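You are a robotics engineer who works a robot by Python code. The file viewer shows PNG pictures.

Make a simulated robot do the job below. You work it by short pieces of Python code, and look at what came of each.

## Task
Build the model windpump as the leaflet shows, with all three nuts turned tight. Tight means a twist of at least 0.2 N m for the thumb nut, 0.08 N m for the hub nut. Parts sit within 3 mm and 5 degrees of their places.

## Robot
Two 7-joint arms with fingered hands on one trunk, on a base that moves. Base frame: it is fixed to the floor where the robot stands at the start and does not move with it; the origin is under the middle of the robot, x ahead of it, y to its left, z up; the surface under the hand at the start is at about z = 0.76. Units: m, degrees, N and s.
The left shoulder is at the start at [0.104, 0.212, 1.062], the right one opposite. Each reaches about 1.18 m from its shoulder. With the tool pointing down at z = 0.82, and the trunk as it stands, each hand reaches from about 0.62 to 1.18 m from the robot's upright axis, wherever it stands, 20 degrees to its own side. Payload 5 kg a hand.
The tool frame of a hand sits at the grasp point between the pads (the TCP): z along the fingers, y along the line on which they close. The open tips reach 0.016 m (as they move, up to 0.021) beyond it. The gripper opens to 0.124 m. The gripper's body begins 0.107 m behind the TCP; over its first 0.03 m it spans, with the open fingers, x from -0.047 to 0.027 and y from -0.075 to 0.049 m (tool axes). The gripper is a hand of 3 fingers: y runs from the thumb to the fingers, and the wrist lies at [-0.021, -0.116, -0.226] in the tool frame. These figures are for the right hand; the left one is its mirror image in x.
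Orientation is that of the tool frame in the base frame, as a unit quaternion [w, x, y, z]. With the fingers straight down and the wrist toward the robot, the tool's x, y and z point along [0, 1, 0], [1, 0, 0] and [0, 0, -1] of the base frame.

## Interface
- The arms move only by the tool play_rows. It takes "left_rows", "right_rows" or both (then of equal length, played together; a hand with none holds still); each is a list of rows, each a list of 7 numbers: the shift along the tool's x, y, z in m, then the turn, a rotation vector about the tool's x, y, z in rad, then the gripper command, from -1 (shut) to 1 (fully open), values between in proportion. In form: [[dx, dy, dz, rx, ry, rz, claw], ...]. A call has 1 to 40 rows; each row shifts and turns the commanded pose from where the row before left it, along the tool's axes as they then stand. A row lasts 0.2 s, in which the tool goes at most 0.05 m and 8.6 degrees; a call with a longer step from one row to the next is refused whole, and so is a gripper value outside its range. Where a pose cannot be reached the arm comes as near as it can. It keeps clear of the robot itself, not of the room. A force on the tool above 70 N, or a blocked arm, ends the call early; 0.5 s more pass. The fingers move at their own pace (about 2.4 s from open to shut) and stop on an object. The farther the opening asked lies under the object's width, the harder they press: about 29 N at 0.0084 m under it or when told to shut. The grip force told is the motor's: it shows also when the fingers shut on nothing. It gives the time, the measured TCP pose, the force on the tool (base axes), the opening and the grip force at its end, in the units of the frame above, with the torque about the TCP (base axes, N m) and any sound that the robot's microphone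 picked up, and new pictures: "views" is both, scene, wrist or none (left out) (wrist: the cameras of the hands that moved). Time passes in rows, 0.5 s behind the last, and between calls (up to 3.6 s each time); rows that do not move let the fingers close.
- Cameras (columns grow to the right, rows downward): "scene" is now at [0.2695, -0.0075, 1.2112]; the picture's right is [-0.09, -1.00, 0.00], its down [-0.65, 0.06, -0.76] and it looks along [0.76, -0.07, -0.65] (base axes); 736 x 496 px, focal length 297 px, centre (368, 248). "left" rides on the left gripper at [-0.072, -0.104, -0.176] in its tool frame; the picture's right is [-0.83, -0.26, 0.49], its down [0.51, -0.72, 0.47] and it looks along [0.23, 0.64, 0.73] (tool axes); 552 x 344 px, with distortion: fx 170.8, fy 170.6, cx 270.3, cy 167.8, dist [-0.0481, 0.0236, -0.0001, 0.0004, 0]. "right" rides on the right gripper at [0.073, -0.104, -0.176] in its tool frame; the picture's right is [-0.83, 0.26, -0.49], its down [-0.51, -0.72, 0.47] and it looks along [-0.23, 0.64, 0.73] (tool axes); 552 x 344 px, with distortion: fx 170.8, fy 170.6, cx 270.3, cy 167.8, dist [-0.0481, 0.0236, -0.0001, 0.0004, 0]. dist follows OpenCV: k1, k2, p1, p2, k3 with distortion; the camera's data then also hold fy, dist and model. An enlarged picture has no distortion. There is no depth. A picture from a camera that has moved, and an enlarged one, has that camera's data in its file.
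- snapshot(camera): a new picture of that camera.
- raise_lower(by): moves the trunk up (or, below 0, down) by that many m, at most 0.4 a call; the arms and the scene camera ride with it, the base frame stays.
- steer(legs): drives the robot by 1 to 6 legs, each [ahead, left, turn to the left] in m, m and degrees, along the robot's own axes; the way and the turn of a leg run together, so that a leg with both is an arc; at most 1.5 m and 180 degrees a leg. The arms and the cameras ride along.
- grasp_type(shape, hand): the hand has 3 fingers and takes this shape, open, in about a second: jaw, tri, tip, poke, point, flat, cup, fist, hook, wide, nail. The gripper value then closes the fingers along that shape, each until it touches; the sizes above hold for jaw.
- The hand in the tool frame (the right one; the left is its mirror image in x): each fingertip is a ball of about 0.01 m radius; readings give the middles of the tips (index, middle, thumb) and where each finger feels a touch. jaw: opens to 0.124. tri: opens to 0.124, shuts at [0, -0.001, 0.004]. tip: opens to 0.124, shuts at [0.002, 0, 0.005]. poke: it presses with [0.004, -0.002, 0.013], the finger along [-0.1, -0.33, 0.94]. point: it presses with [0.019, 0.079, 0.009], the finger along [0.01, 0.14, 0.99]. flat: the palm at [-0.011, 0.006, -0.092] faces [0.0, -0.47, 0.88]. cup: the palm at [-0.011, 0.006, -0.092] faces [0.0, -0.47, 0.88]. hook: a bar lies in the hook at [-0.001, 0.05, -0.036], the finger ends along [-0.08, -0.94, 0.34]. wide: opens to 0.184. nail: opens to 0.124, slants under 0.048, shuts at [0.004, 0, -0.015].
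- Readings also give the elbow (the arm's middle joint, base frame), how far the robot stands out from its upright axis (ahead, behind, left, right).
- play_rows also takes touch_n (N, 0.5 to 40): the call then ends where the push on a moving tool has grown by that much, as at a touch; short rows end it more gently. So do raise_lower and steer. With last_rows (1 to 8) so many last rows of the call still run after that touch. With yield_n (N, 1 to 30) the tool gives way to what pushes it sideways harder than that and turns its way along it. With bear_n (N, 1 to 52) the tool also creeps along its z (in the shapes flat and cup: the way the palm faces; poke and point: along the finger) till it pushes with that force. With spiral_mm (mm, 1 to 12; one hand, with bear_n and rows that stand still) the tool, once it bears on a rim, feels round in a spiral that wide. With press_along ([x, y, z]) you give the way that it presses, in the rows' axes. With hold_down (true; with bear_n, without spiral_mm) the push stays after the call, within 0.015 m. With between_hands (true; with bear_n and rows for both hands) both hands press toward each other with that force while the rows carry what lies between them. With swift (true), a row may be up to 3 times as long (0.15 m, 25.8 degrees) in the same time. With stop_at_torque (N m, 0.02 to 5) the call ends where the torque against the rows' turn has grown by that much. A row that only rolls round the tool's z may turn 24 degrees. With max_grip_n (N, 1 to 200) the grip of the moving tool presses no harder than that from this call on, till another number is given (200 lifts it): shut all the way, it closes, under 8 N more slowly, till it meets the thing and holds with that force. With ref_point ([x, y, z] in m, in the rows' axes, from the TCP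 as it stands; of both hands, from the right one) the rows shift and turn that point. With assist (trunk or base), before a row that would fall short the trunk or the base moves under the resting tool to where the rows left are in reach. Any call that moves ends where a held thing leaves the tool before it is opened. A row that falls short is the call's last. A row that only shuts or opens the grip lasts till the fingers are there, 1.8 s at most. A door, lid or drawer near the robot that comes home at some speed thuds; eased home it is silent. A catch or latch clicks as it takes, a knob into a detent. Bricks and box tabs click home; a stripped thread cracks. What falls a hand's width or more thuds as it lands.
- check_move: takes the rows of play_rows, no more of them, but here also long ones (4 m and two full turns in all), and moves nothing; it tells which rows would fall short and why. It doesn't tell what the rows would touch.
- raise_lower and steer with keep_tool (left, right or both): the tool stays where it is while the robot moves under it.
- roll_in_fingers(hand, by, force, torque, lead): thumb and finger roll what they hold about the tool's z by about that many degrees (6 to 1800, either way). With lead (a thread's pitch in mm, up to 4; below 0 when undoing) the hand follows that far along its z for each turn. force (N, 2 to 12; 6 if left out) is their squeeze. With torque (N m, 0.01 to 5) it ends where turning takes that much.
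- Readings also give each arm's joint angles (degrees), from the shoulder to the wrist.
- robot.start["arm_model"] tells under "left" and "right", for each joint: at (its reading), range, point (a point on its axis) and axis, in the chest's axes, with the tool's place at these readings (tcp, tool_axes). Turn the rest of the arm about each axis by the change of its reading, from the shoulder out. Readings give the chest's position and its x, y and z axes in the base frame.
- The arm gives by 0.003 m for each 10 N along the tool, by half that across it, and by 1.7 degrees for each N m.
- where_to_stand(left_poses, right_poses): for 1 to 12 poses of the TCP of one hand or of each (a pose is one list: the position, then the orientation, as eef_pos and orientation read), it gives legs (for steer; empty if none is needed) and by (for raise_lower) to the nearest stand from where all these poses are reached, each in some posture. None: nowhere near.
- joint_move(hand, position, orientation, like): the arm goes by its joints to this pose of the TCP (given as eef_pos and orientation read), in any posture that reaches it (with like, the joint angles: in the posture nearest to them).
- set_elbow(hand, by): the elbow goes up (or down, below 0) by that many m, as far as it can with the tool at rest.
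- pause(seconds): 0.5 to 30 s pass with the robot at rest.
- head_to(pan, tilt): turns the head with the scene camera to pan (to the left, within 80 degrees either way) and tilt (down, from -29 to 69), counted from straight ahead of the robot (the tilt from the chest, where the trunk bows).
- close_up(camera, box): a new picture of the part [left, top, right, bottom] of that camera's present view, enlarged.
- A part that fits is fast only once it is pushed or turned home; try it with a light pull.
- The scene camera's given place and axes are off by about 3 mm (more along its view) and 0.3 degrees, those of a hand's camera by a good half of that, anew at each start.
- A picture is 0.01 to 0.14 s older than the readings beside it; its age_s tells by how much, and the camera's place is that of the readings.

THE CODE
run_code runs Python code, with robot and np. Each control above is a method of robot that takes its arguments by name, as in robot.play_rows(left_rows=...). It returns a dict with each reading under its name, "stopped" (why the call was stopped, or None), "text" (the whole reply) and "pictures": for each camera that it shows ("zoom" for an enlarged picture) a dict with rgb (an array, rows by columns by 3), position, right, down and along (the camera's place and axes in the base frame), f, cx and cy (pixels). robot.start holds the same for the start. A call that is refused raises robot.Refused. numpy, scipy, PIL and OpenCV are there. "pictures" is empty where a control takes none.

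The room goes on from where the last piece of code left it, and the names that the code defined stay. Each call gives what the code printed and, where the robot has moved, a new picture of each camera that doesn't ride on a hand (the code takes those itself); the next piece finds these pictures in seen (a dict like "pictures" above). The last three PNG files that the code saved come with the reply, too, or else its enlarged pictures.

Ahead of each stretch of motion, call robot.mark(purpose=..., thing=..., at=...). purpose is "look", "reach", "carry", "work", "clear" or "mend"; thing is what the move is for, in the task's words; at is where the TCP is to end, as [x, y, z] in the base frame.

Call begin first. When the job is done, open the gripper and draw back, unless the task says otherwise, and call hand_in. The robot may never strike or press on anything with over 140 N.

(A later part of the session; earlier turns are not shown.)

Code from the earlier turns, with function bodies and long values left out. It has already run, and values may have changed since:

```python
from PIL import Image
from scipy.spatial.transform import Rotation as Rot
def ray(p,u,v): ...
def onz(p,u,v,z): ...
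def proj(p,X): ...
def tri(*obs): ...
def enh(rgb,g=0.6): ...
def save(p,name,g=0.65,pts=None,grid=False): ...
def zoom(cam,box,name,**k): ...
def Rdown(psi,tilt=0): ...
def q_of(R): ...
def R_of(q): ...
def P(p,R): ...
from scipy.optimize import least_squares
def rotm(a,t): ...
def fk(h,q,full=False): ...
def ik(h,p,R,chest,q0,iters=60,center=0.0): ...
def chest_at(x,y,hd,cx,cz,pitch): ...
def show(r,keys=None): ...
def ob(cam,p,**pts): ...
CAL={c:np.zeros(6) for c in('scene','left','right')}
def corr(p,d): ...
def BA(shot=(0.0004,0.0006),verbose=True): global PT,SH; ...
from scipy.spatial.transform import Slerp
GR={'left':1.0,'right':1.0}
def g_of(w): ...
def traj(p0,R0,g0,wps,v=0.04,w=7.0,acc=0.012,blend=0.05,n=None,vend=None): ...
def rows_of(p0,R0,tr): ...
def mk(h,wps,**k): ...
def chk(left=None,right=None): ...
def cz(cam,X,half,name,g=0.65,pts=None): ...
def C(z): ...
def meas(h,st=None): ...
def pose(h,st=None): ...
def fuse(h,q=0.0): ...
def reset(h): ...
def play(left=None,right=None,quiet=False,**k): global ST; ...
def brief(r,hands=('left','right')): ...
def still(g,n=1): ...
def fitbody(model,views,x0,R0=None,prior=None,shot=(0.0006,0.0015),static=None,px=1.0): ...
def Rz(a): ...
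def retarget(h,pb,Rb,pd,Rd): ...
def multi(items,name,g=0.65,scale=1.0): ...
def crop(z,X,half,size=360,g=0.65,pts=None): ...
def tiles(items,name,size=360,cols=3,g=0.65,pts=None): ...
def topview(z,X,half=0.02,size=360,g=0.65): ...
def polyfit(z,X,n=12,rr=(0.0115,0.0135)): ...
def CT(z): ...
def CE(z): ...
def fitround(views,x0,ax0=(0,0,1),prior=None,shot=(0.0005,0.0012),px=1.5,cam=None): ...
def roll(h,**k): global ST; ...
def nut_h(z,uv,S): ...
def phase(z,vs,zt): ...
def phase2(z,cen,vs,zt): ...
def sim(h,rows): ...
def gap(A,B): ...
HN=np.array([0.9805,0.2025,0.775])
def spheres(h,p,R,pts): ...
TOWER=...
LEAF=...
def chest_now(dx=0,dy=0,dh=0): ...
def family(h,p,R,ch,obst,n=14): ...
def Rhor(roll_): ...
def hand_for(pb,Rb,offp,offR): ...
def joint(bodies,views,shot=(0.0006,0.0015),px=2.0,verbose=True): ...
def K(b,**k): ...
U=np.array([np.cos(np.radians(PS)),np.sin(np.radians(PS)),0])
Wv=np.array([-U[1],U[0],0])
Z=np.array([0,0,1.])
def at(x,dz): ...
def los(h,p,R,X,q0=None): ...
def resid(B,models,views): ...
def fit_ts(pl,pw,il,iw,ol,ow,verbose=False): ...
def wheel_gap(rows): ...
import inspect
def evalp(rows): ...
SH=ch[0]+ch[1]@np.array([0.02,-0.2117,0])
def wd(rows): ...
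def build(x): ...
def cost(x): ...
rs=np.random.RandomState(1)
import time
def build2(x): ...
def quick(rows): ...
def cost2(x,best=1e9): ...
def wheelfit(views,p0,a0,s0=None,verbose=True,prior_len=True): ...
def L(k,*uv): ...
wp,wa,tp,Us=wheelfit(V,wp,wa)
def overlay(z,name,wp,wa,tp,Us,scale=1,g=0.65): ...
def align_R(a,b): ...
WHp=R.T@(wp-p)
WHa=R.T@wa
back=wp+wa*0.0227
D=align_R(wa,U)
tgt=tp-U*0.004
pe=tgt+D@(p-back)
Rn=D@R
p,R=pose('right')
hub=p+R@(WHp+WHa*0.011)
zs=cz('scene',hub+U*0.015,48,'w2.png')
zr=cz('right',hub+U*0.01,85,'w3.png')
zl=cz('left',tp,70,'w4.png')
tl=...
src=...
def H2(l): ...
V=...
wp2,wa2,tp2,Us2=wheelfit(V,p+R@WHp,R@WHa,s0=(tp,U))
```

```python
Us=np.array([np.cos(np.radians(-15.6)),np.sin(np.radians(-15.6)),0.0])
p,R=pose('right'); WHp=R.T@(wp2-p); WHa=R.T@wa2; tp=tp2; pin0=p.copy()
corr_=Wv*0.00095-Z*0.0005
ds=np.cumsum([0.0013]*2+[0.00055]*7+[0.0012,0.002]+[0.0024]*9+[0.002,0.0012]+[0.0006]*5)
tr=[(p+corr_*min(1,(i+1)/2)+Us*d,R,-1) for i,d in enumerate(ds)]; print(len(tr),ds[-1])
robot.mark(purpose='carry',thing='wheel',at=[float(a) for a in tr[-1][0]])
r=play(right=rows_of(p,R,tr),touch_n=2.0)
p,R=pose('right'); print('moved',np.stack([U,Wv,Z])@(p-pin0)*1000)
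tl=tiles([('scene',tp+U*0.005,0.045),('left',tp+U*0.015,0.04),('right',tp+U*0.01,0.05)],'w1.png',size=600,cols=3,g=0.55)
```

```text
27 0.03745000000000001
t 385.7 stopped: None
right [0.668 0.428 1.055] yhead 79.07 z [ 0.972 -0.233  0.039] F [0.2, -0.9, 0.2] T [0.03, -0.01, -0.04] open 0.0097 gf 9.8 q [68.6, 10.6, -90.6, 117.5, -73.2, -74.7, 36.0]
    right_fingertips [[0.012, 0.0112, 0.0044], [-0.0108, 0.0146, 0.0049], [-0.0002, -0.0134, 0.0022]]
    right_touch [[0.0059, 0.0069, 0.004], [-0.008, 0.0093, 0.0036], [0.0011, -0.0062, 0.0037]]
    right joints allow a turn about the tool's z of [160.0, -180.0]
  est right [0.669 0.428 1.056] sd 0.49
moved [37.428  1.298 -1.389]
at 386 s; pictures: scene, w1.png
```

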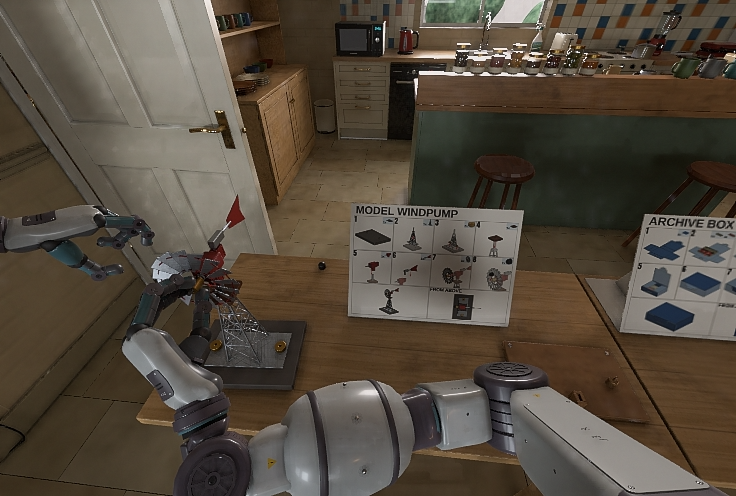

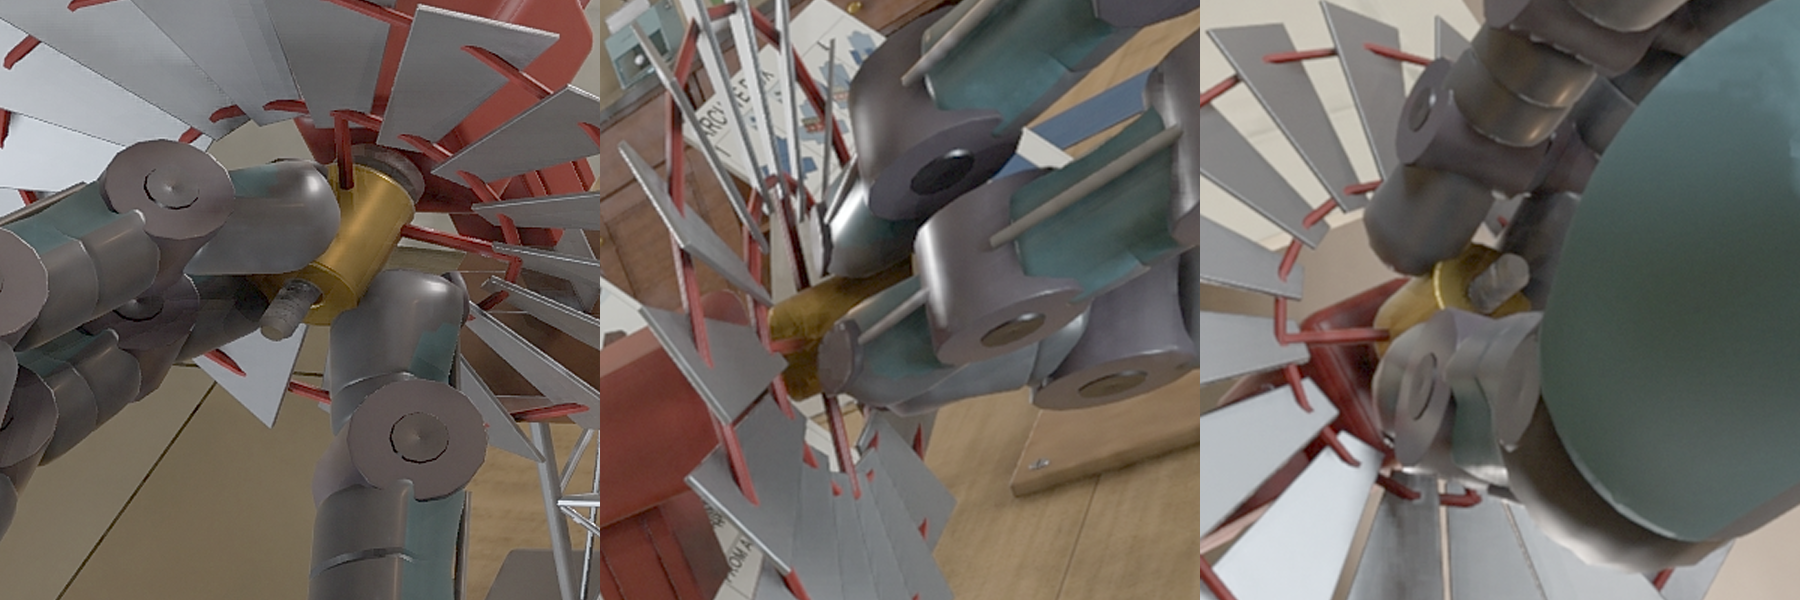

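```python
p,R=pose('right'); pin1=p.copy()
robot.mark(purpose='work',thing='wheel',at=[float(a) for a in p+Us*0.001])
r=play(right=rows_of(p,R,[(p+Us*0.0003*(i+1),R,-1) for i in range(7)]),touch_n=1.5)
p,R=pose('right'); print('moved',np.stack([U,Wv,Z])@(p-pin1)*1000, r['text'][:300])
tl=tiles([('scene',tp+U*0.022,0.025),('left',tp+U*0.025,0.03),('right',tp+U*0.01,0.05)],'w1.png',size=600,cols=3,g=0.55)
```

```text
t 387.3 stopped: None
right [0.67  0.428 1.056] yhead 79.07 z [ 0.972 -0.233  0.039] F [-0.2, 0.5, -0.7] T [-0.03, 0.02, -0.03] open 0.0097 gf 9.5 q [68.6, 10.6, -90.5, 117.5, -73.1, -74.6, 36.1]
    right_fingertips [[0.012, 0.0112, 0.0044], [-0.0108, 0.0146, 0.0049], [-0.0002, -0.0134, 0.0022]]
    right_touch [[0.0062, 0.0068, 0.0034], [-0.008, 0.0089, 0.0036], [0.0014, -0.0059, 0.0041]]
    right joints allow a turn about the tool's z of [160.0, -180.0]
  est right [0.67  0.428 1.056] sd 0.44
moved [ 2.006 -0.038 -0.115] t: 387.3
left_eef_pos: [0.8382, 0.5762, 1.0191]
left_orientation: [0.234, 0.948, 0.208, 0.05]
left_force: [0.0, 0.4, 0.0]
left_torque: [0.01, 0.02, -0.03]
left_opening: 0.0549
left_grasp_force: 0.0
left_shape: nail
left_fingertips: [[-0.0021, 0.0369, -0.0086], [0.0132, -0.0039, -0.0573], [-0.0018, -
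at 387 s; pictures: scene, w1.png
```

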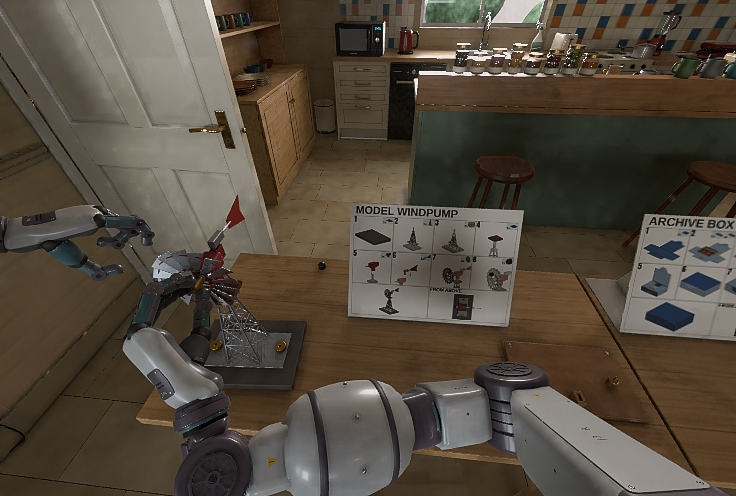

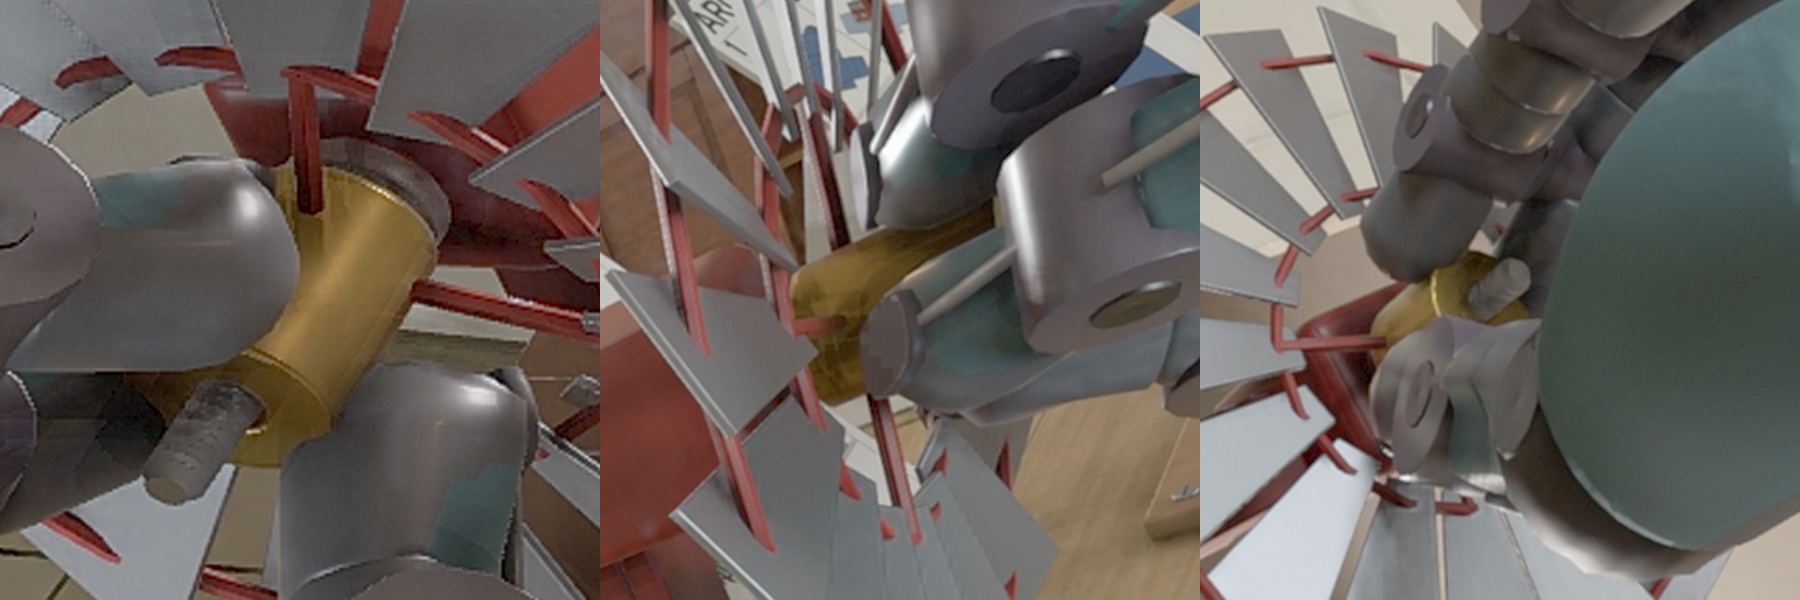

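```python
for q,px_ in zip(tl,(2.5,2.5,2)): q['px']=px_
V=[(tl[0],L('tip',(168,487))+L('f',(331,430),(275,467),(235,463),(300,378),(250,352),(165,425))+L('b',(290,168),(350,178),(400,205),(437,250))+L('sil',(412,300),(370,365))+L('sh',(218,410))+L('i',(290,72),(200,55),(85,72),(450,135),(550,210))),
 (tl[2],L('tip',(1513,274))+L('f',(1433,285),(1437,305))+L('b',(1372,335))+L('i',(1278,345),(1285,275),(1325,212),(1360,195),(1298,395),(1338,447),(1395,493),(1455,511))+L('o',(1300,62),(1400,58),(1215,97))),
 (tl[1],L('sil',(830,254),(880,229),(840,402))+L('b',(793,290)))]
wp3,wa3,tp3,Us3=wheelfit(V,p+R@WHp,R@WHa,s0=(tp,Us)); print(wheelfit.res.round(1)); print('tip moved',np.stack([U,Wv,Z])@(tp3-tp)*1000)
```

```text
rms 0.89 max 2.2 {'f': [9.4, 0.0], 'b': [9.4, 22.2], 'i': [30.0, 16.7], 'o': [59.4, 16.7], 'bore': [3.2, 0.0]} Ls 34.3
hub [0.671 0.429 1.06 ] axis head/pitch -17.5 0.4 sd deg [0.677 0.545]
tip [0.661 0.432 1.06 ] head/pitch -15.9 -0.0 sd deg [1.539 0.677]
front-tip (U,W,Z) mm [10.683 -0.485  0.07 ] back-tip [32.909 -1.042  0.23 ] rel sd [0.309 0.266 0.309]
[ 0.6  0.1  0.8  0.7  0.7  0.4 -0.7 -1.9 -0.2 -0.5 -0.6  0.9 -0.8 -1.1 -0.1  0.   1.6 -0.3 -0.2 -0.6  0.2 -0.6  0.2 -0.6  1.9  2.  -0.   0.1 -0.8 -0.1 -2.2 -0.5  1.2 -0.4  1.6 -0.4 -0.   0.3 -0.4
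  0.2]
tip moved [ 1.026  1.983 -1.055]
at 387 s; pictures: none, as the robot has not moved
```

```python
print(HN)
p,R=pose('right')
WHEEL=np.array([np.r_[tp+Us*0.029+rr_*(np.cos(t)*Wv+np.sin(t)*Z),0.008] for t in np.linspace(0,6.28,20) for rr_ in(0.035,0.06)]+[np.r_[tp+Us*u,rad] for u,rad in[(0.003,0.004),(0.02,0.011),(0.05,0.02),(0.07,0.02),(0.09,0.02),(0.12,0.012),(0.15,0.01)]]+[np.r_[tp+Us*u+Z*h,0.012] for u in(0.18,0.21,0.235) for h in(0,0.025,0.05)])
zn=cz('scene',np.r_[HN[:2],0.771],31,'w2.png')
ch=chest_now()
for yaw in(-15,-25,-35,-45,-55):
    for tilt in (0,):
        print(yaw,tilt,family('right',np.r_[HN[:2],0.779],Rdown(yaw,tilt),ch,[LEAF,TOWER,WHEEL],n=6))
```

```text
[0.981 0.203 0.775]
-15 0 [(24, [0.034, 0.158, 0.092], array([0.47, 0.01, 0.94])), (27, [0.034, 0.158, 0.092], array([ 0.48, -0.01,  0.96])), (1, [0.034, 0.111, 0.092], array([0.43, 0.18, 0.92])), (30, [0.034, 0.158, 0.092], array([ 0.49, -0.03,  0.98])), (23, [0.034, 0.158, 0.092], array([0.47, 0.02, 0.94])), (7, [0.034, 0.124, 0.092], array([0.44, 0.14, 0.91]))]
-25 0 [(20, [0.052, 0.141, 0.078], array([0.47, 0.05, 0.94])), (23, [0.052, 0.151, 0.078], array([0.48, 0.02, 0.96])), (1, [0.052, 0.096, 0.078], array([0.43, 0.19, 0.93])), (25, [0.051, 0.151, 0.078], array([0.49, 0.  , 0.97])), (19, [0.052, 0.139, 0.078], array([0.47, 0.05, 0.94])), (6, [0.052, 0.107, 0.078], array([0.44, 0.15, 0.92]))]
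-35 0 [(15, [0.064, 0.118, 0.059], array([0.47, 0.08, 0.94])), (19, [0.061, 0.129, 0.059], array([0.48, 0.05, 0.95])), (0, [0.064, 0.082, 0.059], array([0.44, 0.19, 0.94])), (21, [0.059, 0.133, 0.059], array([0.49, 0.04, 0.96])), (15, [0.064, 0.117, 0.059], array([0.47, 0.09, 0.94])), (4, [0.064, 0.091, 0.059], array([0.45, 0.17, 0.93]))]
-45 0 [(12, [0.072, 0.098, 0.043], array([0.47, 0.11, 0.95])), (15, [0.066, 0.108, 0.043], array([0.48, 0.08, 0.96])), (0, [0.076, 0.071, 0.043], array([0.45, 0.19, 0.95])), (16, [0.065, 0.11, 0.043], array([0.49, 0.08, 0.96])), (11, [0.074, 0.096, 0.043], array([0.47, 0.12, 0.95])), (3, [0.076, 0.077, 0.043], array([0.45, 0.18, 0.94]))]
-55 0 [(8, [0.079, 0.082, 0.03], array([0.48, 0.14, 0.96])), (11, [0.073, 0.091, 0.03], array([0.49, 0.11, 0.97])), (12, [0.073, 0.091, 0.03], array([0.49, 0.11, 0.97])), (7, [0.081, 0.079, 0.03], array([0.48, 0.14, 0.96])), (1, [0.082, 0.065, 0.03], array([0.47, 0.19, 0.96]))]
at 387 s; pictures: w2.png
```

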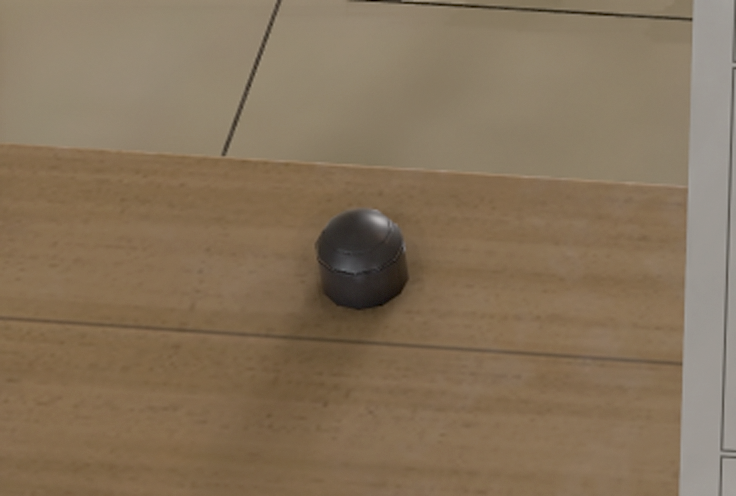

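```python
p,R=pose('right')
g1=g_of(0.021)
rows=[[0,0,0,0,0,0,g1]]+still(g1,1)+rows_of(p,R,traj(p,R,g1,[(p-Us*0.022,R,g_of(0.026)),(p-Us*0.058-Wv*0.004,R,g_of(0.06))],v=0.014,acc=0.004,blend=0.01))
robot.mark(purpose='clear',thing='wheel',at=[float(a) for a in p-Us*0.058])
r=play(right=rows)
ST=robot.grasp_type(shape='tip',hand='right'); GR['right']=1.0; fuse('right'); brief(ST,['right'])
tl=tiles([('scene',tp+U*0.015,0.03),('left',tp+U*0.015,0.035),('right',tp+U*0.015,0.04)],'w1.png',size=600,cols=3,g=0.55)
zl_=robot.snapshot(camera='left')['pictures']['left']; Image.fromarray(enh(zl_['rgb'],0.7)).resize((1104,688)).save('w2.png')
```

```text
t 390.8 stopped: None
right [0.613 0.439 1.056] yhead 79.18 z [ 0.972 -0.232  0.04 ] F [-0.1, 0.1, 0.5] T [0.05, -0.01, 0.02] open 0.0585 gf 0.1 q [65.6, 9.1, -93.7, 121.1, -76.3, -77.7, 31.3]
    right_fingertips [[0.0133, 0.0387, 0.0052], [-0.0132, 0.0406, 0.0044], [-0.0006, -0.0401, 0.0026]]
    right joints allow a turn about the tool's z of [150.0, -100.0]
  est right [0.613 0.439 1.056] sd 0.45
t 391.7 stopped: None
right [0.613 0.439 1.056] yhead 79.18 z [ 0.972 -0.232  0.04 ] F [0.5, 1.2, 0.6] T [-0.01, 0.01, 0.01] open 0.118 gf 0.0 q [65.6, 9.1, -93.7, 121.1, -76.4, -77.7, 31.3]
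    right_fingertips [[0.0005, 0.0703, 0.0025], [-0.0125, -0.0038, -0.0521], [-0.0002, -0.0725, 0.0018]]
at 392 s; pictures: scene, w1.png, w2.png
```

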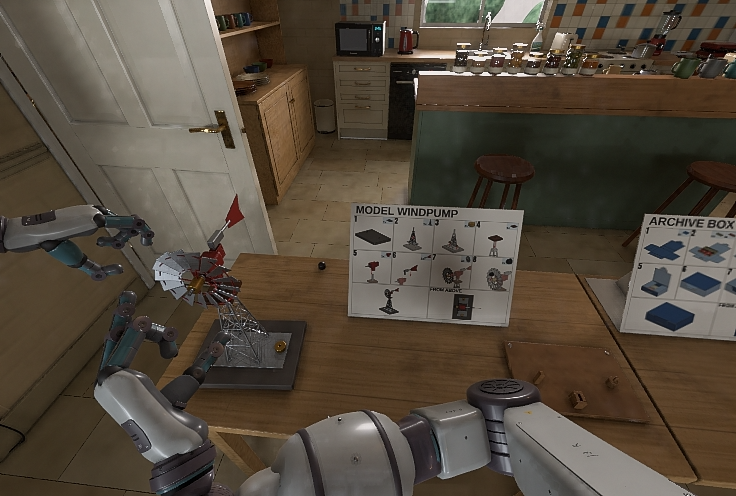

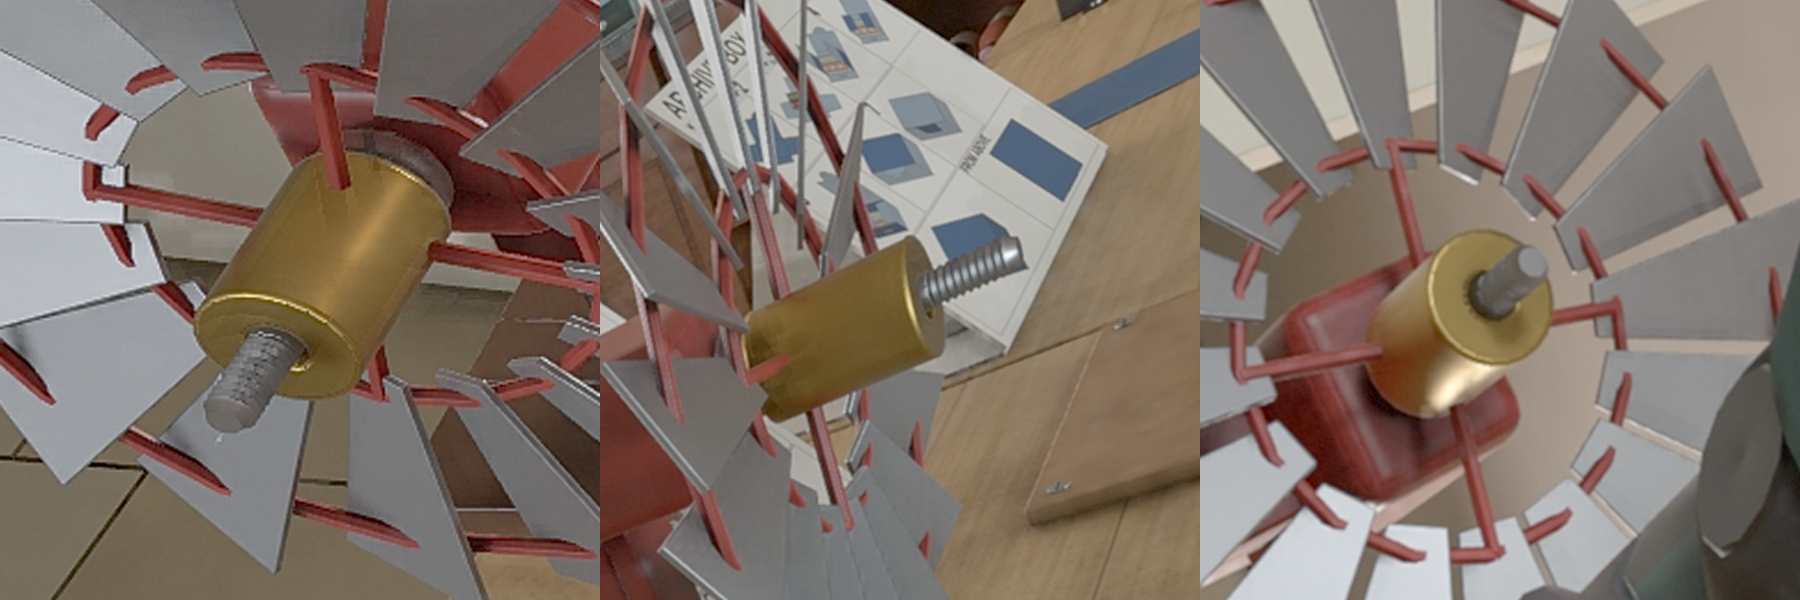

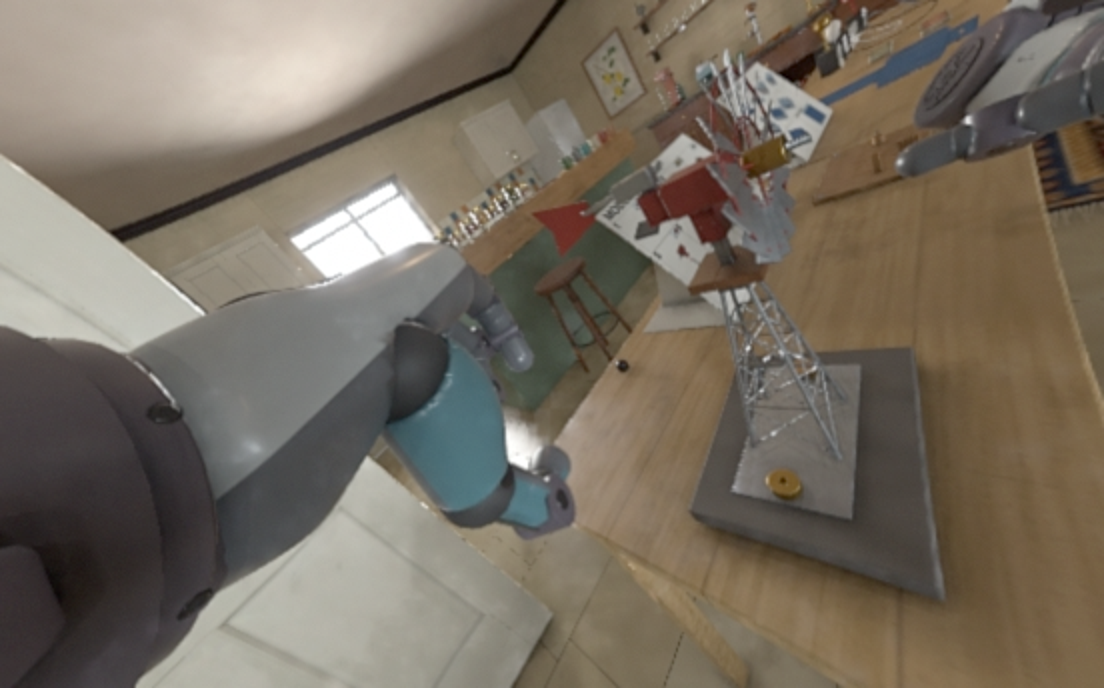

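```python
for q,px_ in zip(tl,(2.5,2.0,2)): q['px']=px_
V=[(tl[0],L('tip',(226,417))+L('f',(197,315),(230,295),(280,294),(330,322),(361,370),(330,397),(290,398),(205,350))+L('b',(320,153),(370,155),(420,185),(447,222))+L('sil',(255,225),(225,272),(420,272),(390,330))+L('sh',(275,345))+L('i',(310,72),(230,62),(150,80),(92,180),(440,115),(520,165),(118,245),(375,395),(440,398),(520,387))),
 (tl[2],L('tip',(1531,263))+L('f',(1427,285),(1445,245),(1485,230),(1530,248),(1552,300),(1535,345),(1495,363),(1450,342))+L('b',(1368,355),(1385,395),(1430,417))+L('i',(1392,146),(1345,160),(1285,205),(1245,270),(1241,376),(1270,440),(1320,505),(1400,548),(1497,555),(1550,525),(1595,470),(1620,400),(1617,305),(1590,250),(1545,195),(1480,160))+L('o',(1630,68),(1722,180),(1774,290))),
 (tl[1],L('tip',(1018,249))+L('sh',(935,288))+L('sil',(800,290),(880,250),(820,402),(900,371))+L('f',(912,234),(944,340),(903,280),(925,350)))]
wp4,wa4,tp4,Us4=wheelfit(V,wp3,Us,s0=(tp,Us)); print(wheelfit.res.round(1)); print('tip moved',np.stack([U,Wv,Z])@(tp4-tp)*1000)
zl_['cam']='left'
print('stand',[onz(C(zl_),u/2,v/2,0.7605) for u,v in[(645,331),(720,326),(662,305)]])
zn2=cz('left',np.r_[HN[:2],0.775],46,'w3.png')
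print(LEAF[:,:3].min(0),LEAF[:,:3].max(0),LEAF[:,3].max(),len(LEAF))
```

```text
rms 0.83 max 3.0 {'f': [9.3, 0.0], 'b': [9.3, 22.5], 'i': [29.6, 17.3], 'o': [59.1, 17.3], 'bore': [3.2, 0.0]} Ls 34.3
hub [0.671 0.428 1.059] axis head/pitch -17.6 0.0 sd deg [0.269 0.288]
tip [0.66  0.431 1.06 ] head/pitch -16.5 -0.2 sd deg [1.493 0.658]
front-tip (U,W,Z) mm [11.909 -0.091 -0.66 ] back-tip [34.413 -0.666 -0.656] rel sd [0.219 0.208 0.205]
[-0.1  1.2 -0.7 -0.9  1.4 -0.   0.4  0.3  0.8  0.   0.4  0.9 -1.  -0.6  0.1 -0.5 -1.4  0.5 -0.5 -0.9  0.6  0.  -0.5 -0.5  0.1  0.8  1.3 -0.4 -1.1  0.5  0.5 -0.1 -0.2  0.3  1.5  0.  -1.2 -0.3 -0.4
 -0.7  0.4  1.   0.1 -0.5 -0.8  1.3  1.2 -1.2 -0.  -0.1  3.   0.7 -1.4 -1.2  1.  -0.1  0.5 -1.3  0.9 -0.8  0.1 -0.6  0.4  0.4 -0.5  0.  -0.8 -0.1  1.1  0.3  0.8  1.2]
tip moved [-0.256  0.976 -1.394]
stand [array([0.954, 0.091, 0.76 ]), array([0.804, 0.151, 0.76 ]), array([0.923, 0.005, 0.76 ])]
[ 0.639 -0.282  0.76 ] [0.926 0.163 1.025] 0.005 175
at 392 s; pictures: w3.png
```

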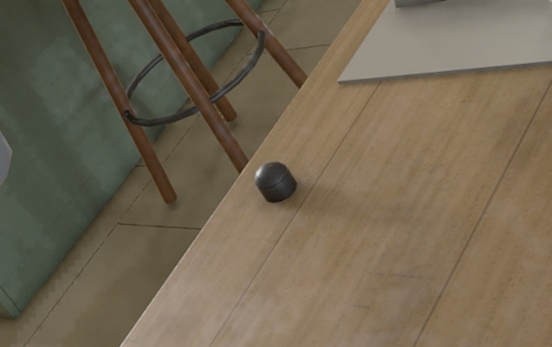

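```python
tp=tp4; Us=np.array([np.cos(np.radians(-16.6)),np.sin(np.radians(-16.6)),0.0])
Xn,er_=tri((C(zn),362,258),(C(zn2),275.5,182)); print('nut',Xn,er_)
HN=Xn.copy(); Rn=Rdown(-28,0); hov=np.r_[HN[:2],0.825]
OBS=np.vstack([TOWER,WHEEL])
def track(rows,p,R,q,iters=5,center=0.0,extra=None):
    ch=chest_now(); out=[]
    for row in rows:
        p=p+R@np.array(row[:3]); R=R@Rot.from_rotvec(row[3:6]).as_matrix()
        qn,er,m,pts=ik('right',p,R,ch,q,iters=iters,center=center); S=spheres('right',p,R,pts)
        w=(row[6]+1)/2*0.124/2+0.012
        S=np.vstack([S,np.r_[p+R@[0,w,0],0.015],np.r_[p+R@[0,-w,0],0.015],np.r_[p+R@[0,0,0.01],0.015]])
        out.append((er,m,np.abs(qn-q).max(),gap(S,LEAF),gap(S,OBS),np.linalg.norm(pts[5]-SH),*qn)); q=qn
    return np.array(out)
p0,R0=pose('right'); q0=np.array(ST['right_joint angles']); SL=Slerp([0,1],Rot.from_matrix([R0,Rn])); gN=g_of(0.046)
def build3(x):
    W_=[(x[6*i:6*i+3],SL(f).as_matrix()@Rot.from_rotvec(x[6*i+3:6*i+6]).as_matrix(),g) for i,(f,g) in enumerate(((0.2,0.3),(0.75,gN)))]
    return mk('right',W_+[(hov+Z*0.035-Rz(-28)@[0.015,0,0],Rn,gN),(hov,Rn,gN)],v=0.04,w=7,blend=0.08)
def cost3(x,best=1e9):
    rr=build3(x); c=sum(np.linalg.norm(r[:3]) for r in rr)+0.02*len(rr)
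    if c>best: return c
    o=track(rr,p0,R0,q0,iters=4); need=np.minimum(0.06,0.03+0.008*np.arange(len(o)))
    return c+10*o[:,0].max()+0.02*max(0,o[:,2].max()-14)+0.02*max(0,8-o[:,1].min())+20*max(0,0.052-o[:,3].min())+20*max(0,(need-o[:,4]).max())+30*max(0,0.43-o[:,5].min())
x3=np.array([0.64,0.28,1.02,0,0,0, 0.84,0.24,0.92,0,0,0.]); c=cost3(x3); print(c); t0=time.time(); it=0
while time.time()-t0<50:
    it+=1
    y=x3+rs.randn(12)*np.tile([0.02,0.02,0.02,0.12,0.12,0.12],2)*(rs.rand(12)<0.35)*rs.choice([1,0.4]); cy=cost3(y,c)
    if cy<c: x3,c=y,cy
print(it,x3,c); rr=build3(x3); print(len(rr)); print(track(rr,p0,R0,q0,14,0.05)); chk(right=rr)
```

```text
nut [0.981 0.204 0.768] [0.6, 0.6]
2.6403157733204248
332 [ 0.607  0.332  1.006 -0.251  0.154  0.108  0.773  0.25   0.852 -0.226  0.317 -0.073] 1.7841312961141966
22
[[  0.     22.574   1.385   0.249   0.021   0.511  64.227  10.026 -92.561 121.426 -77.04  -76.315  32.645]
 [  0.     21.3     3.774   0.254   0.027   0.502  62.5    12.41  -91.515 122.7   -78.162 -75.175  36.418]
 [  0.     19.401   6.612   0.262   0.032   0.489  60.529  16.305 -90.38  124.599 -79.501 -74.132  43.03 ]
 [  0.     17.838   9.108   0.272   0.032   0.478  58.577  20.908 -88.991 126.162 -80.678 -73.076  52.138]
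 [  0.     17.368   6.783   0.268   0.022   0.475  56.686  23.66  -86.774 126.632 -79.458 -72.575  58.921]
 [  0.     17.455   4.868   0.246   0.023   0.476  54.755  24.081 -83.43  126.545 -74.59  -72.9    61.229]
 [  0.     18.397   5.638   0.224   0.037   0.482  53.356  23.671 -79.855 125.603 -68.952 -72.929  63.233]
 [  0.     19.479   6.077   0.202   0.041   0.49   52.268  23.182 -76.233 124.521 -62.875 -72.805  64.929]
 [  0.     20.756   6.464   0.177   0.05    0.498  51.498  22.637 -72.605 123.244 -56.411 -72.572  66.332]
 [  0.     22.298   6.794   0.151   0.056   0.509  51.056  22.048 -69.016 121.702 -49.618 -72.263  67.465]
 [  0.     24.173   7.074   0.126   0.073   0.521  50.956  21.421 -65.505 119.827 -42.544 -71.901  68.339]
 [  0.     26.44    7.629   0.104   0.086   0.536  51.482  20.577 -61.977 117.56  -34.915 -71.656  68.665]
 [  0.     29.344   7.871   0.085   0.075   0.555  52.84   19.177 -58.555 114.656 -27.045 -72.287  68.005]
 [  0.     33.567   6.463   0.072   0.043   0.582  55.443  16.261 -55.811 110.433 -20.581 -76.214  65.436]
 [  0.     34.838   5.947   0.061   0.033   0.614  58.726  13.014 -53.01  105.116 -14.634 -80.162  63.029]
 [  0.     31.216   6.531   0.055   0.042   0.653  62.492   9.651 -50.351  98.585  -9.436 -83.784  61.015]
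 [  0.     28.205   7.823   0.055   0.038   0.695  66.655   6.305 -47.968  90.762  -4.946 -86.795  59.457]
 [  0.     25.945   9.338   0.059   0.022   0.742  71.331   2.945 -45.901  81.425  -0.957 -88.987  58.26 ]
 [  0.     23.277   8.808   0.066   0.022   0.782  75.318   0.277 -44.648  72.616   2.021 -89.84   57.661]
 [  0.     23.134   3.169   0.063   0.038   0.795  75.864   0.134 -45.266  69.447   2.567 -87.324  58.079]
 [  0.     23.243   1.678   0.061   0.049   0.802  76.008   0.243 -45.976  67.773   2.961 -85.646  58.595]
 [  0.     23.44    0.61    0.06    0.053   0.804  76.239   0.44  -46.586  67.279   3.44  -85.145  59.015]]
every row is in reach
right fingertips at the last pose, as now bent (base frame): [[1.044, 0.171, 0.823], [0.972, 0.194, 0.878], [0.918, 0.237, 0.824]]
at 392 s; pictures: scene
```

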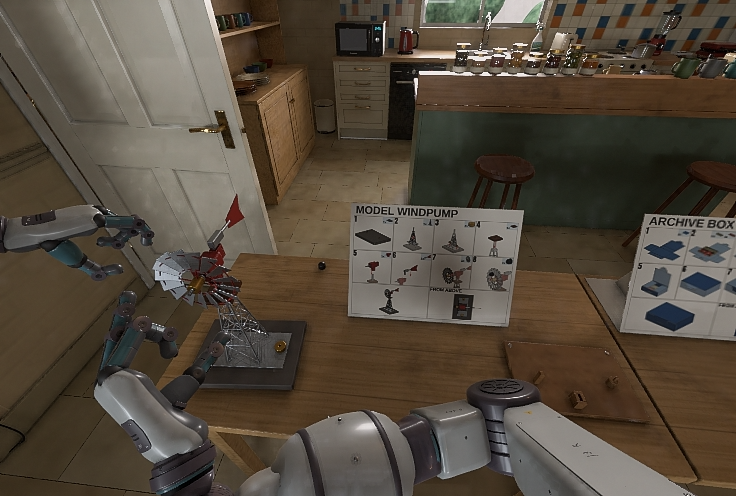

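```python
Rn=Rdown(-26,0); hov=np.r_[HN[:2],0.818]
def build4(x):
    Ra=Slerp([0,1],Rot.from_matrix([R0,Rdown(x[9],x[10])]))(x[3]).as_matrix()
    return mk('right',[(x[0:3],Ra,gN),((x[4],x[5],x[6]),Rdown(x[9],x[10]),gN),((x[11],x[7],x[8]),Rdown(x[12],x[13]),gN),(hov,Rn,gN)],v=0.04,w=7,blend=0.06)
def cost4(x,best=1e9):
    rr=build4(x); c=sum(np.linalg.norm(r[:3]) for r in rr)+0.02*len(rr)+20*max(0,0.825-min(x[6],x[8]))
    if c>best: return c
    o=track(rr,p0,R0,q0,iters=3); need=np.minimum(0.06,0.02+0.008*np.arange(len(o)))
    return c+10*o[:,0].max()+0.02*max(0,o[:,2].max()-14)+0.02*max(0,8-o[:,1].min())+30*max(0,0.052-o[:,3].min())+30*max(0,(need-o[:,4]).max())+5*np.maximum(0,need-o[:,4]).sum()+30*max(0,0.42-o[:,5].min())
x4=np.array([0.575,0.31,1.0,0.3, 0.72,0.235,0.87, 0.235,0.835, 5,30, 0.89,-8,8.]); c=cost4(x4); print(c); t0=time.time(); it=0
sg=np.array([.015,.015,.02,.06,.02,.01,.015,.008,.01,6,6,.015,4,4])
while time.time()-t0<60:
    it+=1
    y=x4+rs.randn(14)*sg*(rs.rand(14)<0.3); y[3]=np.clip(y[3],0.05,0.9); cy=cost4(y,c)
    if cy<c: x4,c=y,cy
print(it,x4,c); rr=build4(x4); print(len(rr)); print(track(rr,p0,R0,q0,14,0.05)); chk(right=rr)
```

```text
1.9023311952296744
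544 [ 0.582  0.296  1.004  0.141  0.795  0.225  0.866  0.231  0.826  1.845 45.113  0.921 -1.514 21.977] 1.3419507219911704
23
[[  0.     22.441   1.353   0.249   0.022   0.51   64.247   9.972 -92.648 121.559 -76.918 -76.414  31.578]
 [  0.     20.808   2.246   0.255   0.031   0.499  62.558  12.217 -91.838 123.192 -77.746 -75.52   32.491]
 [  0.     18.302   3.687   0.262   0.038   0.482  60.607  15.905 -91.103 125.698 -78.709 -74.831  34.422]
 [  0.     15.372   4.858   0.274   0.048   0.462  58.485  20.763 -90.37  128.628 -79.763 -74.245  37.452]
 [  0.     13.735   4.29    0.285   0.053   0.45   56.769  25.053 -89.239 130.265 -80.292 -73.445  41.249]
 [  0.     13.394   4.683   0.267   0.062   0.448  55.268  27.555 -86.749 130.606 -78.023 -72.899  45.932]
 [  0.     14.313   5.129   0.236   0.065   0.454  54.271  28.278 -83.114 129.687 -72.894 -72.257  50.93 ]
 [  0.     16.185   5.949   0.204   0.06    0.467  53.859  28.288 -79.331 127.815 -66.945 -71.064  55.646]
 [  0.     18.293   6.306   0.172   0.067   0.481  53.724  28.229 -75.671 125.707 -60.64  -69.477  59.96 ]
 [  0.     20.709   6.604   0.139   0.072   0.498  53.875  28.106 -72.186 123.291 -54.036 -67.514  63.859]
 [  0.     23.502   6.853   0.107   0.087   0.517  54.32   27.92  -68.933 120.498 -47.183 -65.187  67.323]
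 [  0.     26.818   7.133   0.079   0.111   0.538  55.144  27.517 -65.965 117.182 -40.05  -62.556  70.225]
 [  0.     30.901   8.159   0.062   0.113   0.565  56.947  26.322 -63.579 113.099 -31.891 -60.643  70.986]
 [  0.     36.002  10.349   0.056   0.085   0.597  60.863  23.855 -62.591 107.998 -21.542 -62.072  66.852]
 [  0.     42.496   9.742   0.058   0.063   0.635  65.104  20.783 -61.84  101.504 -11.8   -63.501  62.9  ]
 [  0.     40.929   9.065   0.053   0.062   0.673  69.076  17.929 -61.156  94.962  -2.735 -65.252  58.995]
 [  0.     37.568   5.73    0.052   0.07    0.703  71.201  14.568 -59.739  89.232   0.879 -68.984  58.917]
 [  0.     34.704   4.819   0.055   0.077   0.728  72.972  11.704 -58.168  84.414   3.545 -73.297  59.617]
 [  0.     31.939   5.22    0.056   0.064   0.753  74.909   8.939 -56.611  79.194   6.043 -77.282  60.473]
 [  0.     29.654   4.896   0.055   0.054   0.775  76.734   6.654 -55.434  74.299   8.039 -80.095  61.289]
 [  0.     28.044   3.85    0.055   0.054   0.791  78.215   5.044 -54.749  70.449   9.526 -81.802  61.965]
 [  0.     27.149   2.417   0.056   0.056   0.801  79.226   4.149 -54.546  68.032  10.554 -82.663  62.478]
 [  0.     26.999   0.716   0.057   0.057   0.804  79.679   3.999 -54.805  67.316  11.118 -82.852  62.826]]
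every row is in reach
right fingertips at the last pose, as now bent (base frame): [[1.045, 0.174, 0.815], [0.972, 0.194, 0.87], [0.917, 0.235, 0.816]]
at 392 s; pictures: scene
```

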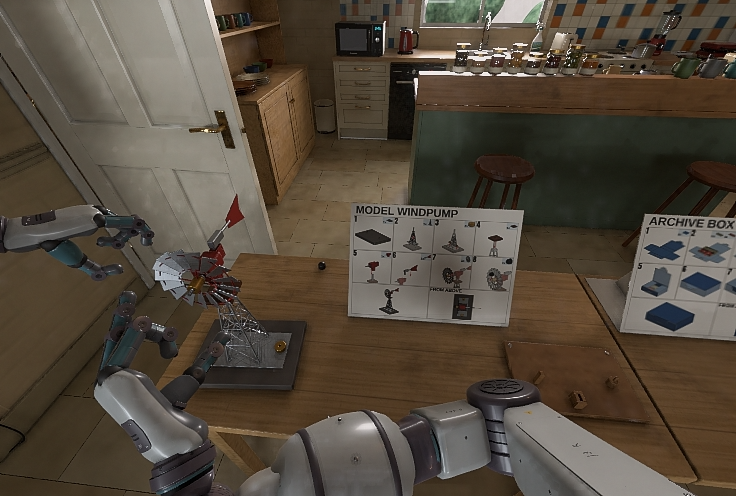

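```python
for row in rr: row[6]=gN
robot.mark(purpose='reach',thing='hub nut',at=[float(HN[0]),float(HN[1]),0.779])
r=play(right=rr); print(ST['right_elbow'])
tl=tiles([('scene',HN,0.05),('left',HN,0.05),('right',HN,0.04)],'w1.png',size=600,cols=3,g=0.55,pts=[np.r_[HN[:2],0.7605],np.r_[HN[:2],0.7745]])
```

```text
t 396.7 stopped: None
right [0.982 0.204 0.82 ] yhead -26.15 z [ 0.005  0.003 -1.   ] F [2.1, -0.2, -0.1] T [0.01, -0.03, 0.02] open 0.0479 gf 0.1 q [83.5, 6.7, -62.2, 68.0, 17.3, -81.8, 67.9]
    right_fingertips [[0.0007, 0.0319, 0.0046], [-0.0135, -0.0049, -0.0569], [-0.0003, -0.0339, 0.003]]
    right joints allow a turn about the tool's z of [70.0, -120.0]
  est right [0.982 0.204 0.819] sd 0.67
[0.5158, -0.034, 1.0151]
at 397 s; pictures: scene, w1.png
```

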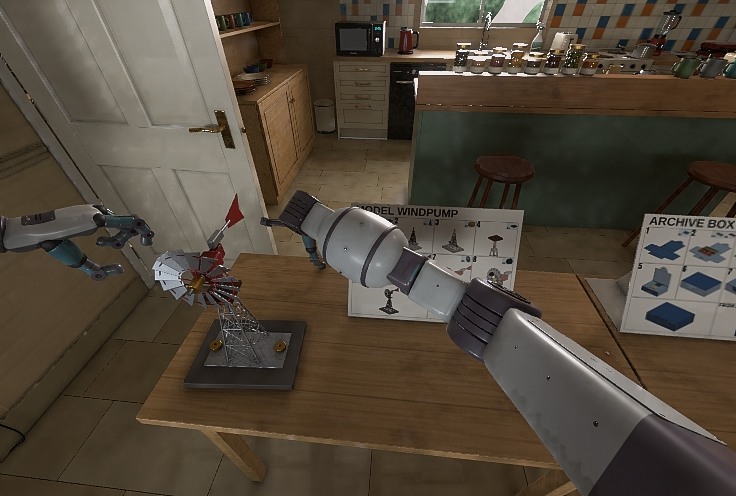

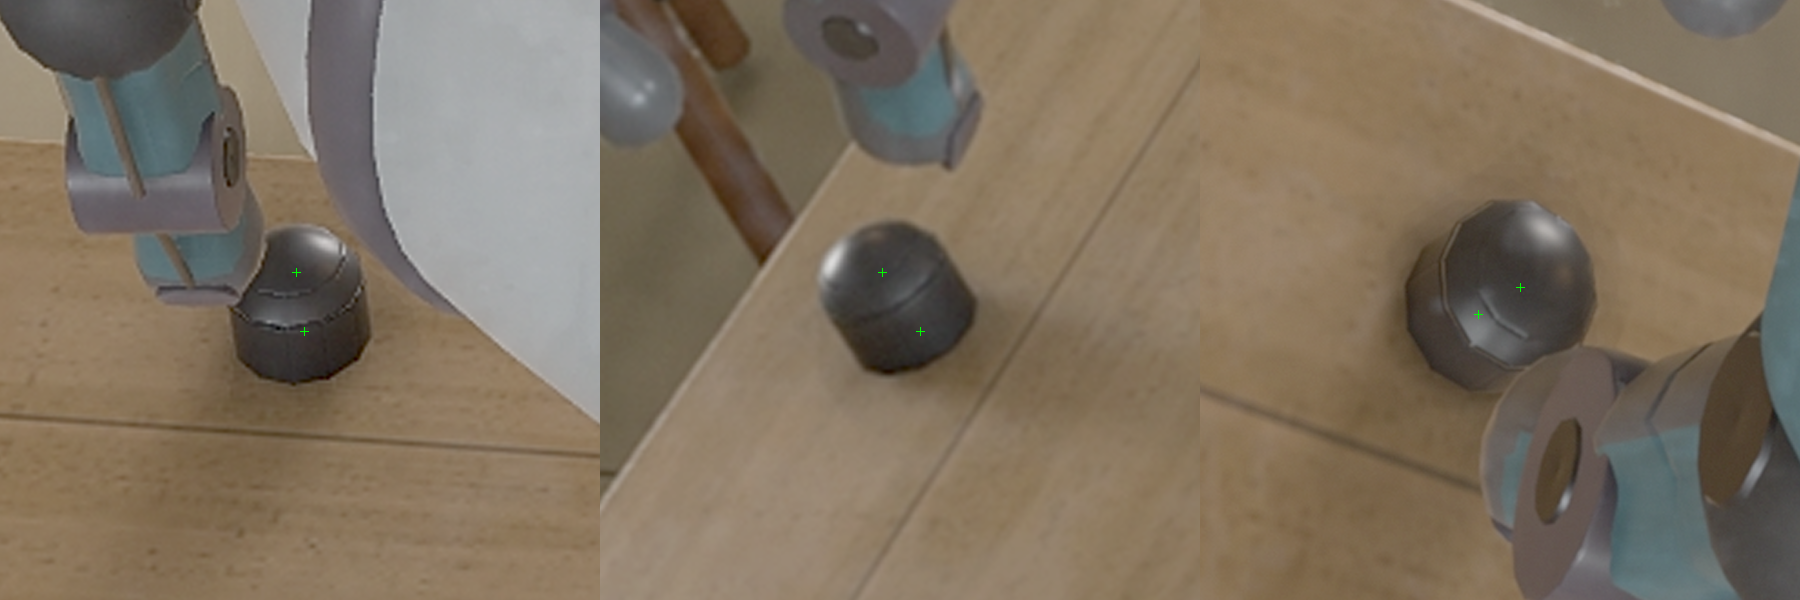

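```python
obs=[(tl[0],[(236,352),(262,375),(298,382),(335,375),(364,355),(371,330)],[(232,305),(255,322),(280,328),(320,321),(352,303),(364,275)]),
(tl[1],[(862,365),(888,375),(925,368),(960,342),(977,305)],[(835,318),(870,318),(905,302),(935,278),(946,255)]),
(tl[2],[(1405,300),(1410,330),(1438,372),(1478,391),(1412,272)],[(1443,270),(1448,310),(1475,348),(1515,366),(1455,228),(1490,203)])]
t=np.linspace(0,2*np.pi,721)
def f(x):
    er=[]
    for j,(z,b,tt) in enumerate(obs):
        c=corr(z,CAL[z['cam']]+x[5+6*j:11+6*j])
        for pts,h in((b,0),(tt,x[4])):
            q=proj(c,x[:3]+Z*h+x[3]*np.c_[np.cos(t),np.sin(t),0*t])
            for uv in pts:
                k=np.argmin(((q[:-1]-uv)**2).sum(1)); d=q[k+1]-q[k]; er.append(np.array([d[1],-d[0]])@(uv-q[k])/np.linalg.norm(d)/2.5)
    f.n=len(er)
    for j in range(3): er+=list(x[5+6*j:8+6*j]/0.0006)+list(x[8+6*j:11+6*j]/0.0015)
    return np.array(er+[(x[2]-0.7605)/0.001])
s=least_squares(f,np.r_[HN[:2],0.7605,0.0115,0.012,np.zeros(18)],x_scale=0.001); print(s.x[:5].round(4),np.sqrt((s.fun[:f.n]**2).mean()),np.sqrt(np.diag(np.linalg.pinv(s.jac.T@s.jac)))[:5]*1000)
NB=s.x[:3].copy(); NR,NH=s.x[3:5]; p,R=pose('right'); print('in tool',(R.T@(NB-p)).round(4), p.round(4))
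tl2=tiles([('right',p+R@[0,0.03,0.004],0.03),('left',p,0.06)],'w2.png',size=600,cols=2,g=0.55,pts=[p+R@np.array(a) for a in ST['right_fingertips']])
```

```text
[0.982 0.204 0.76  0.012 0.013] 0.3850140274017713 [0.709 0.789 0.844 0.166 0.263]
in tool [-0.001  0.     0.059] [0.982 0.204 0.819]
at 397 s; pictures: w2.png
```

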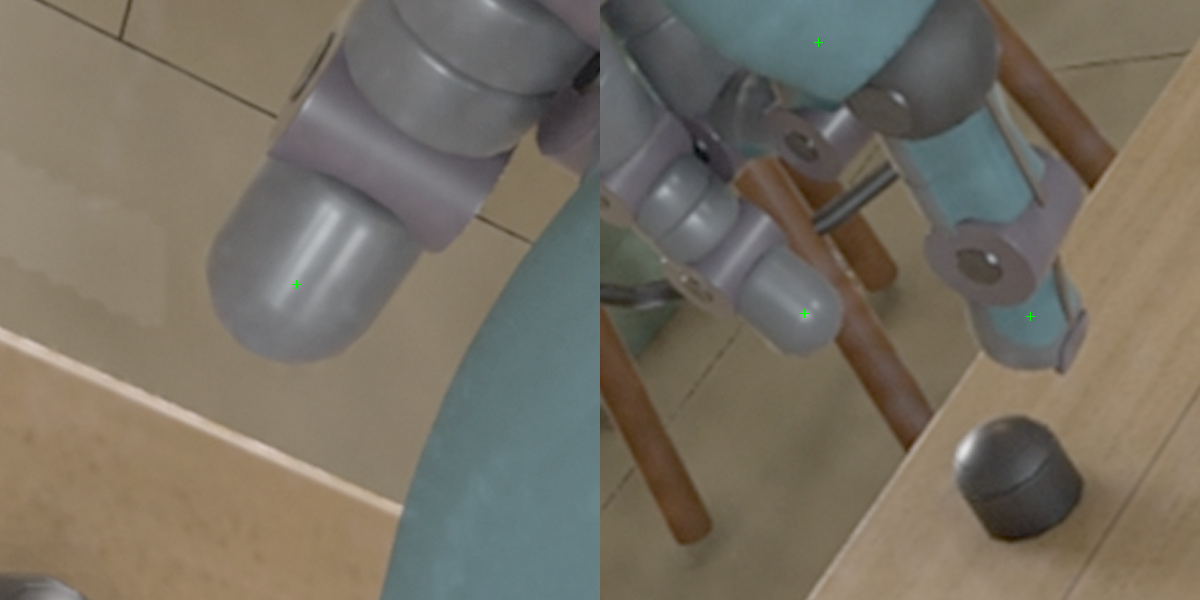

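```python
print(NR,NH,R.T@(NB-p)*1000)
p,R=pose('right'); Rg=Rdown(-26.15,0)
pg=np.r_[(NB-Rg@np.array([0.0002,-0.0012,0]))[:2],0.7778]
g2=g_of(0.036)
rows=mk('right',[(pg+Z*0.012,Rg,g_of(0.04)),(pg,Rg,g2)],v=0.009,acc=0.003,blend=0.005)
r=play(right=rows)
p,R=pose('right')
tl=tiles([('scene',HN,0.04),('left',HN,0.04),('right',HN,0.04)],'w1.png',size=500,cols=3,g=0.55,pts=[p+R@np.array(a) for a in ST['right_fingertips']])
```

```text
0.011565410012470021 0.012907252569115403 [-0.629  0.179 58.664]
t 398.5 stopped: None
right [0.982 0.203 0.776] yhead -26.09 z [-0.002  0.003 -1.   ] F [-0.1, -0.2, -0.1] T [-0.01, 0.02, -0.03] open 0.0345 gf 0.0 q [81.4, 5.8, -62.6, 64.7, 15.8, -78.3, 68.1]
    right_fingertips [[0.0003, 0.0273, 0.0044], [-0.0135, -0.0049, -0.0569], [-0.0001, -0.0291, 0.0044]]
    right joints allow a turn about the tool's z of [60.0, -110.0]
  est right [0.982 0.203 0.777] sd 0.54
at 399 s; pictures: scene, w1.png
```

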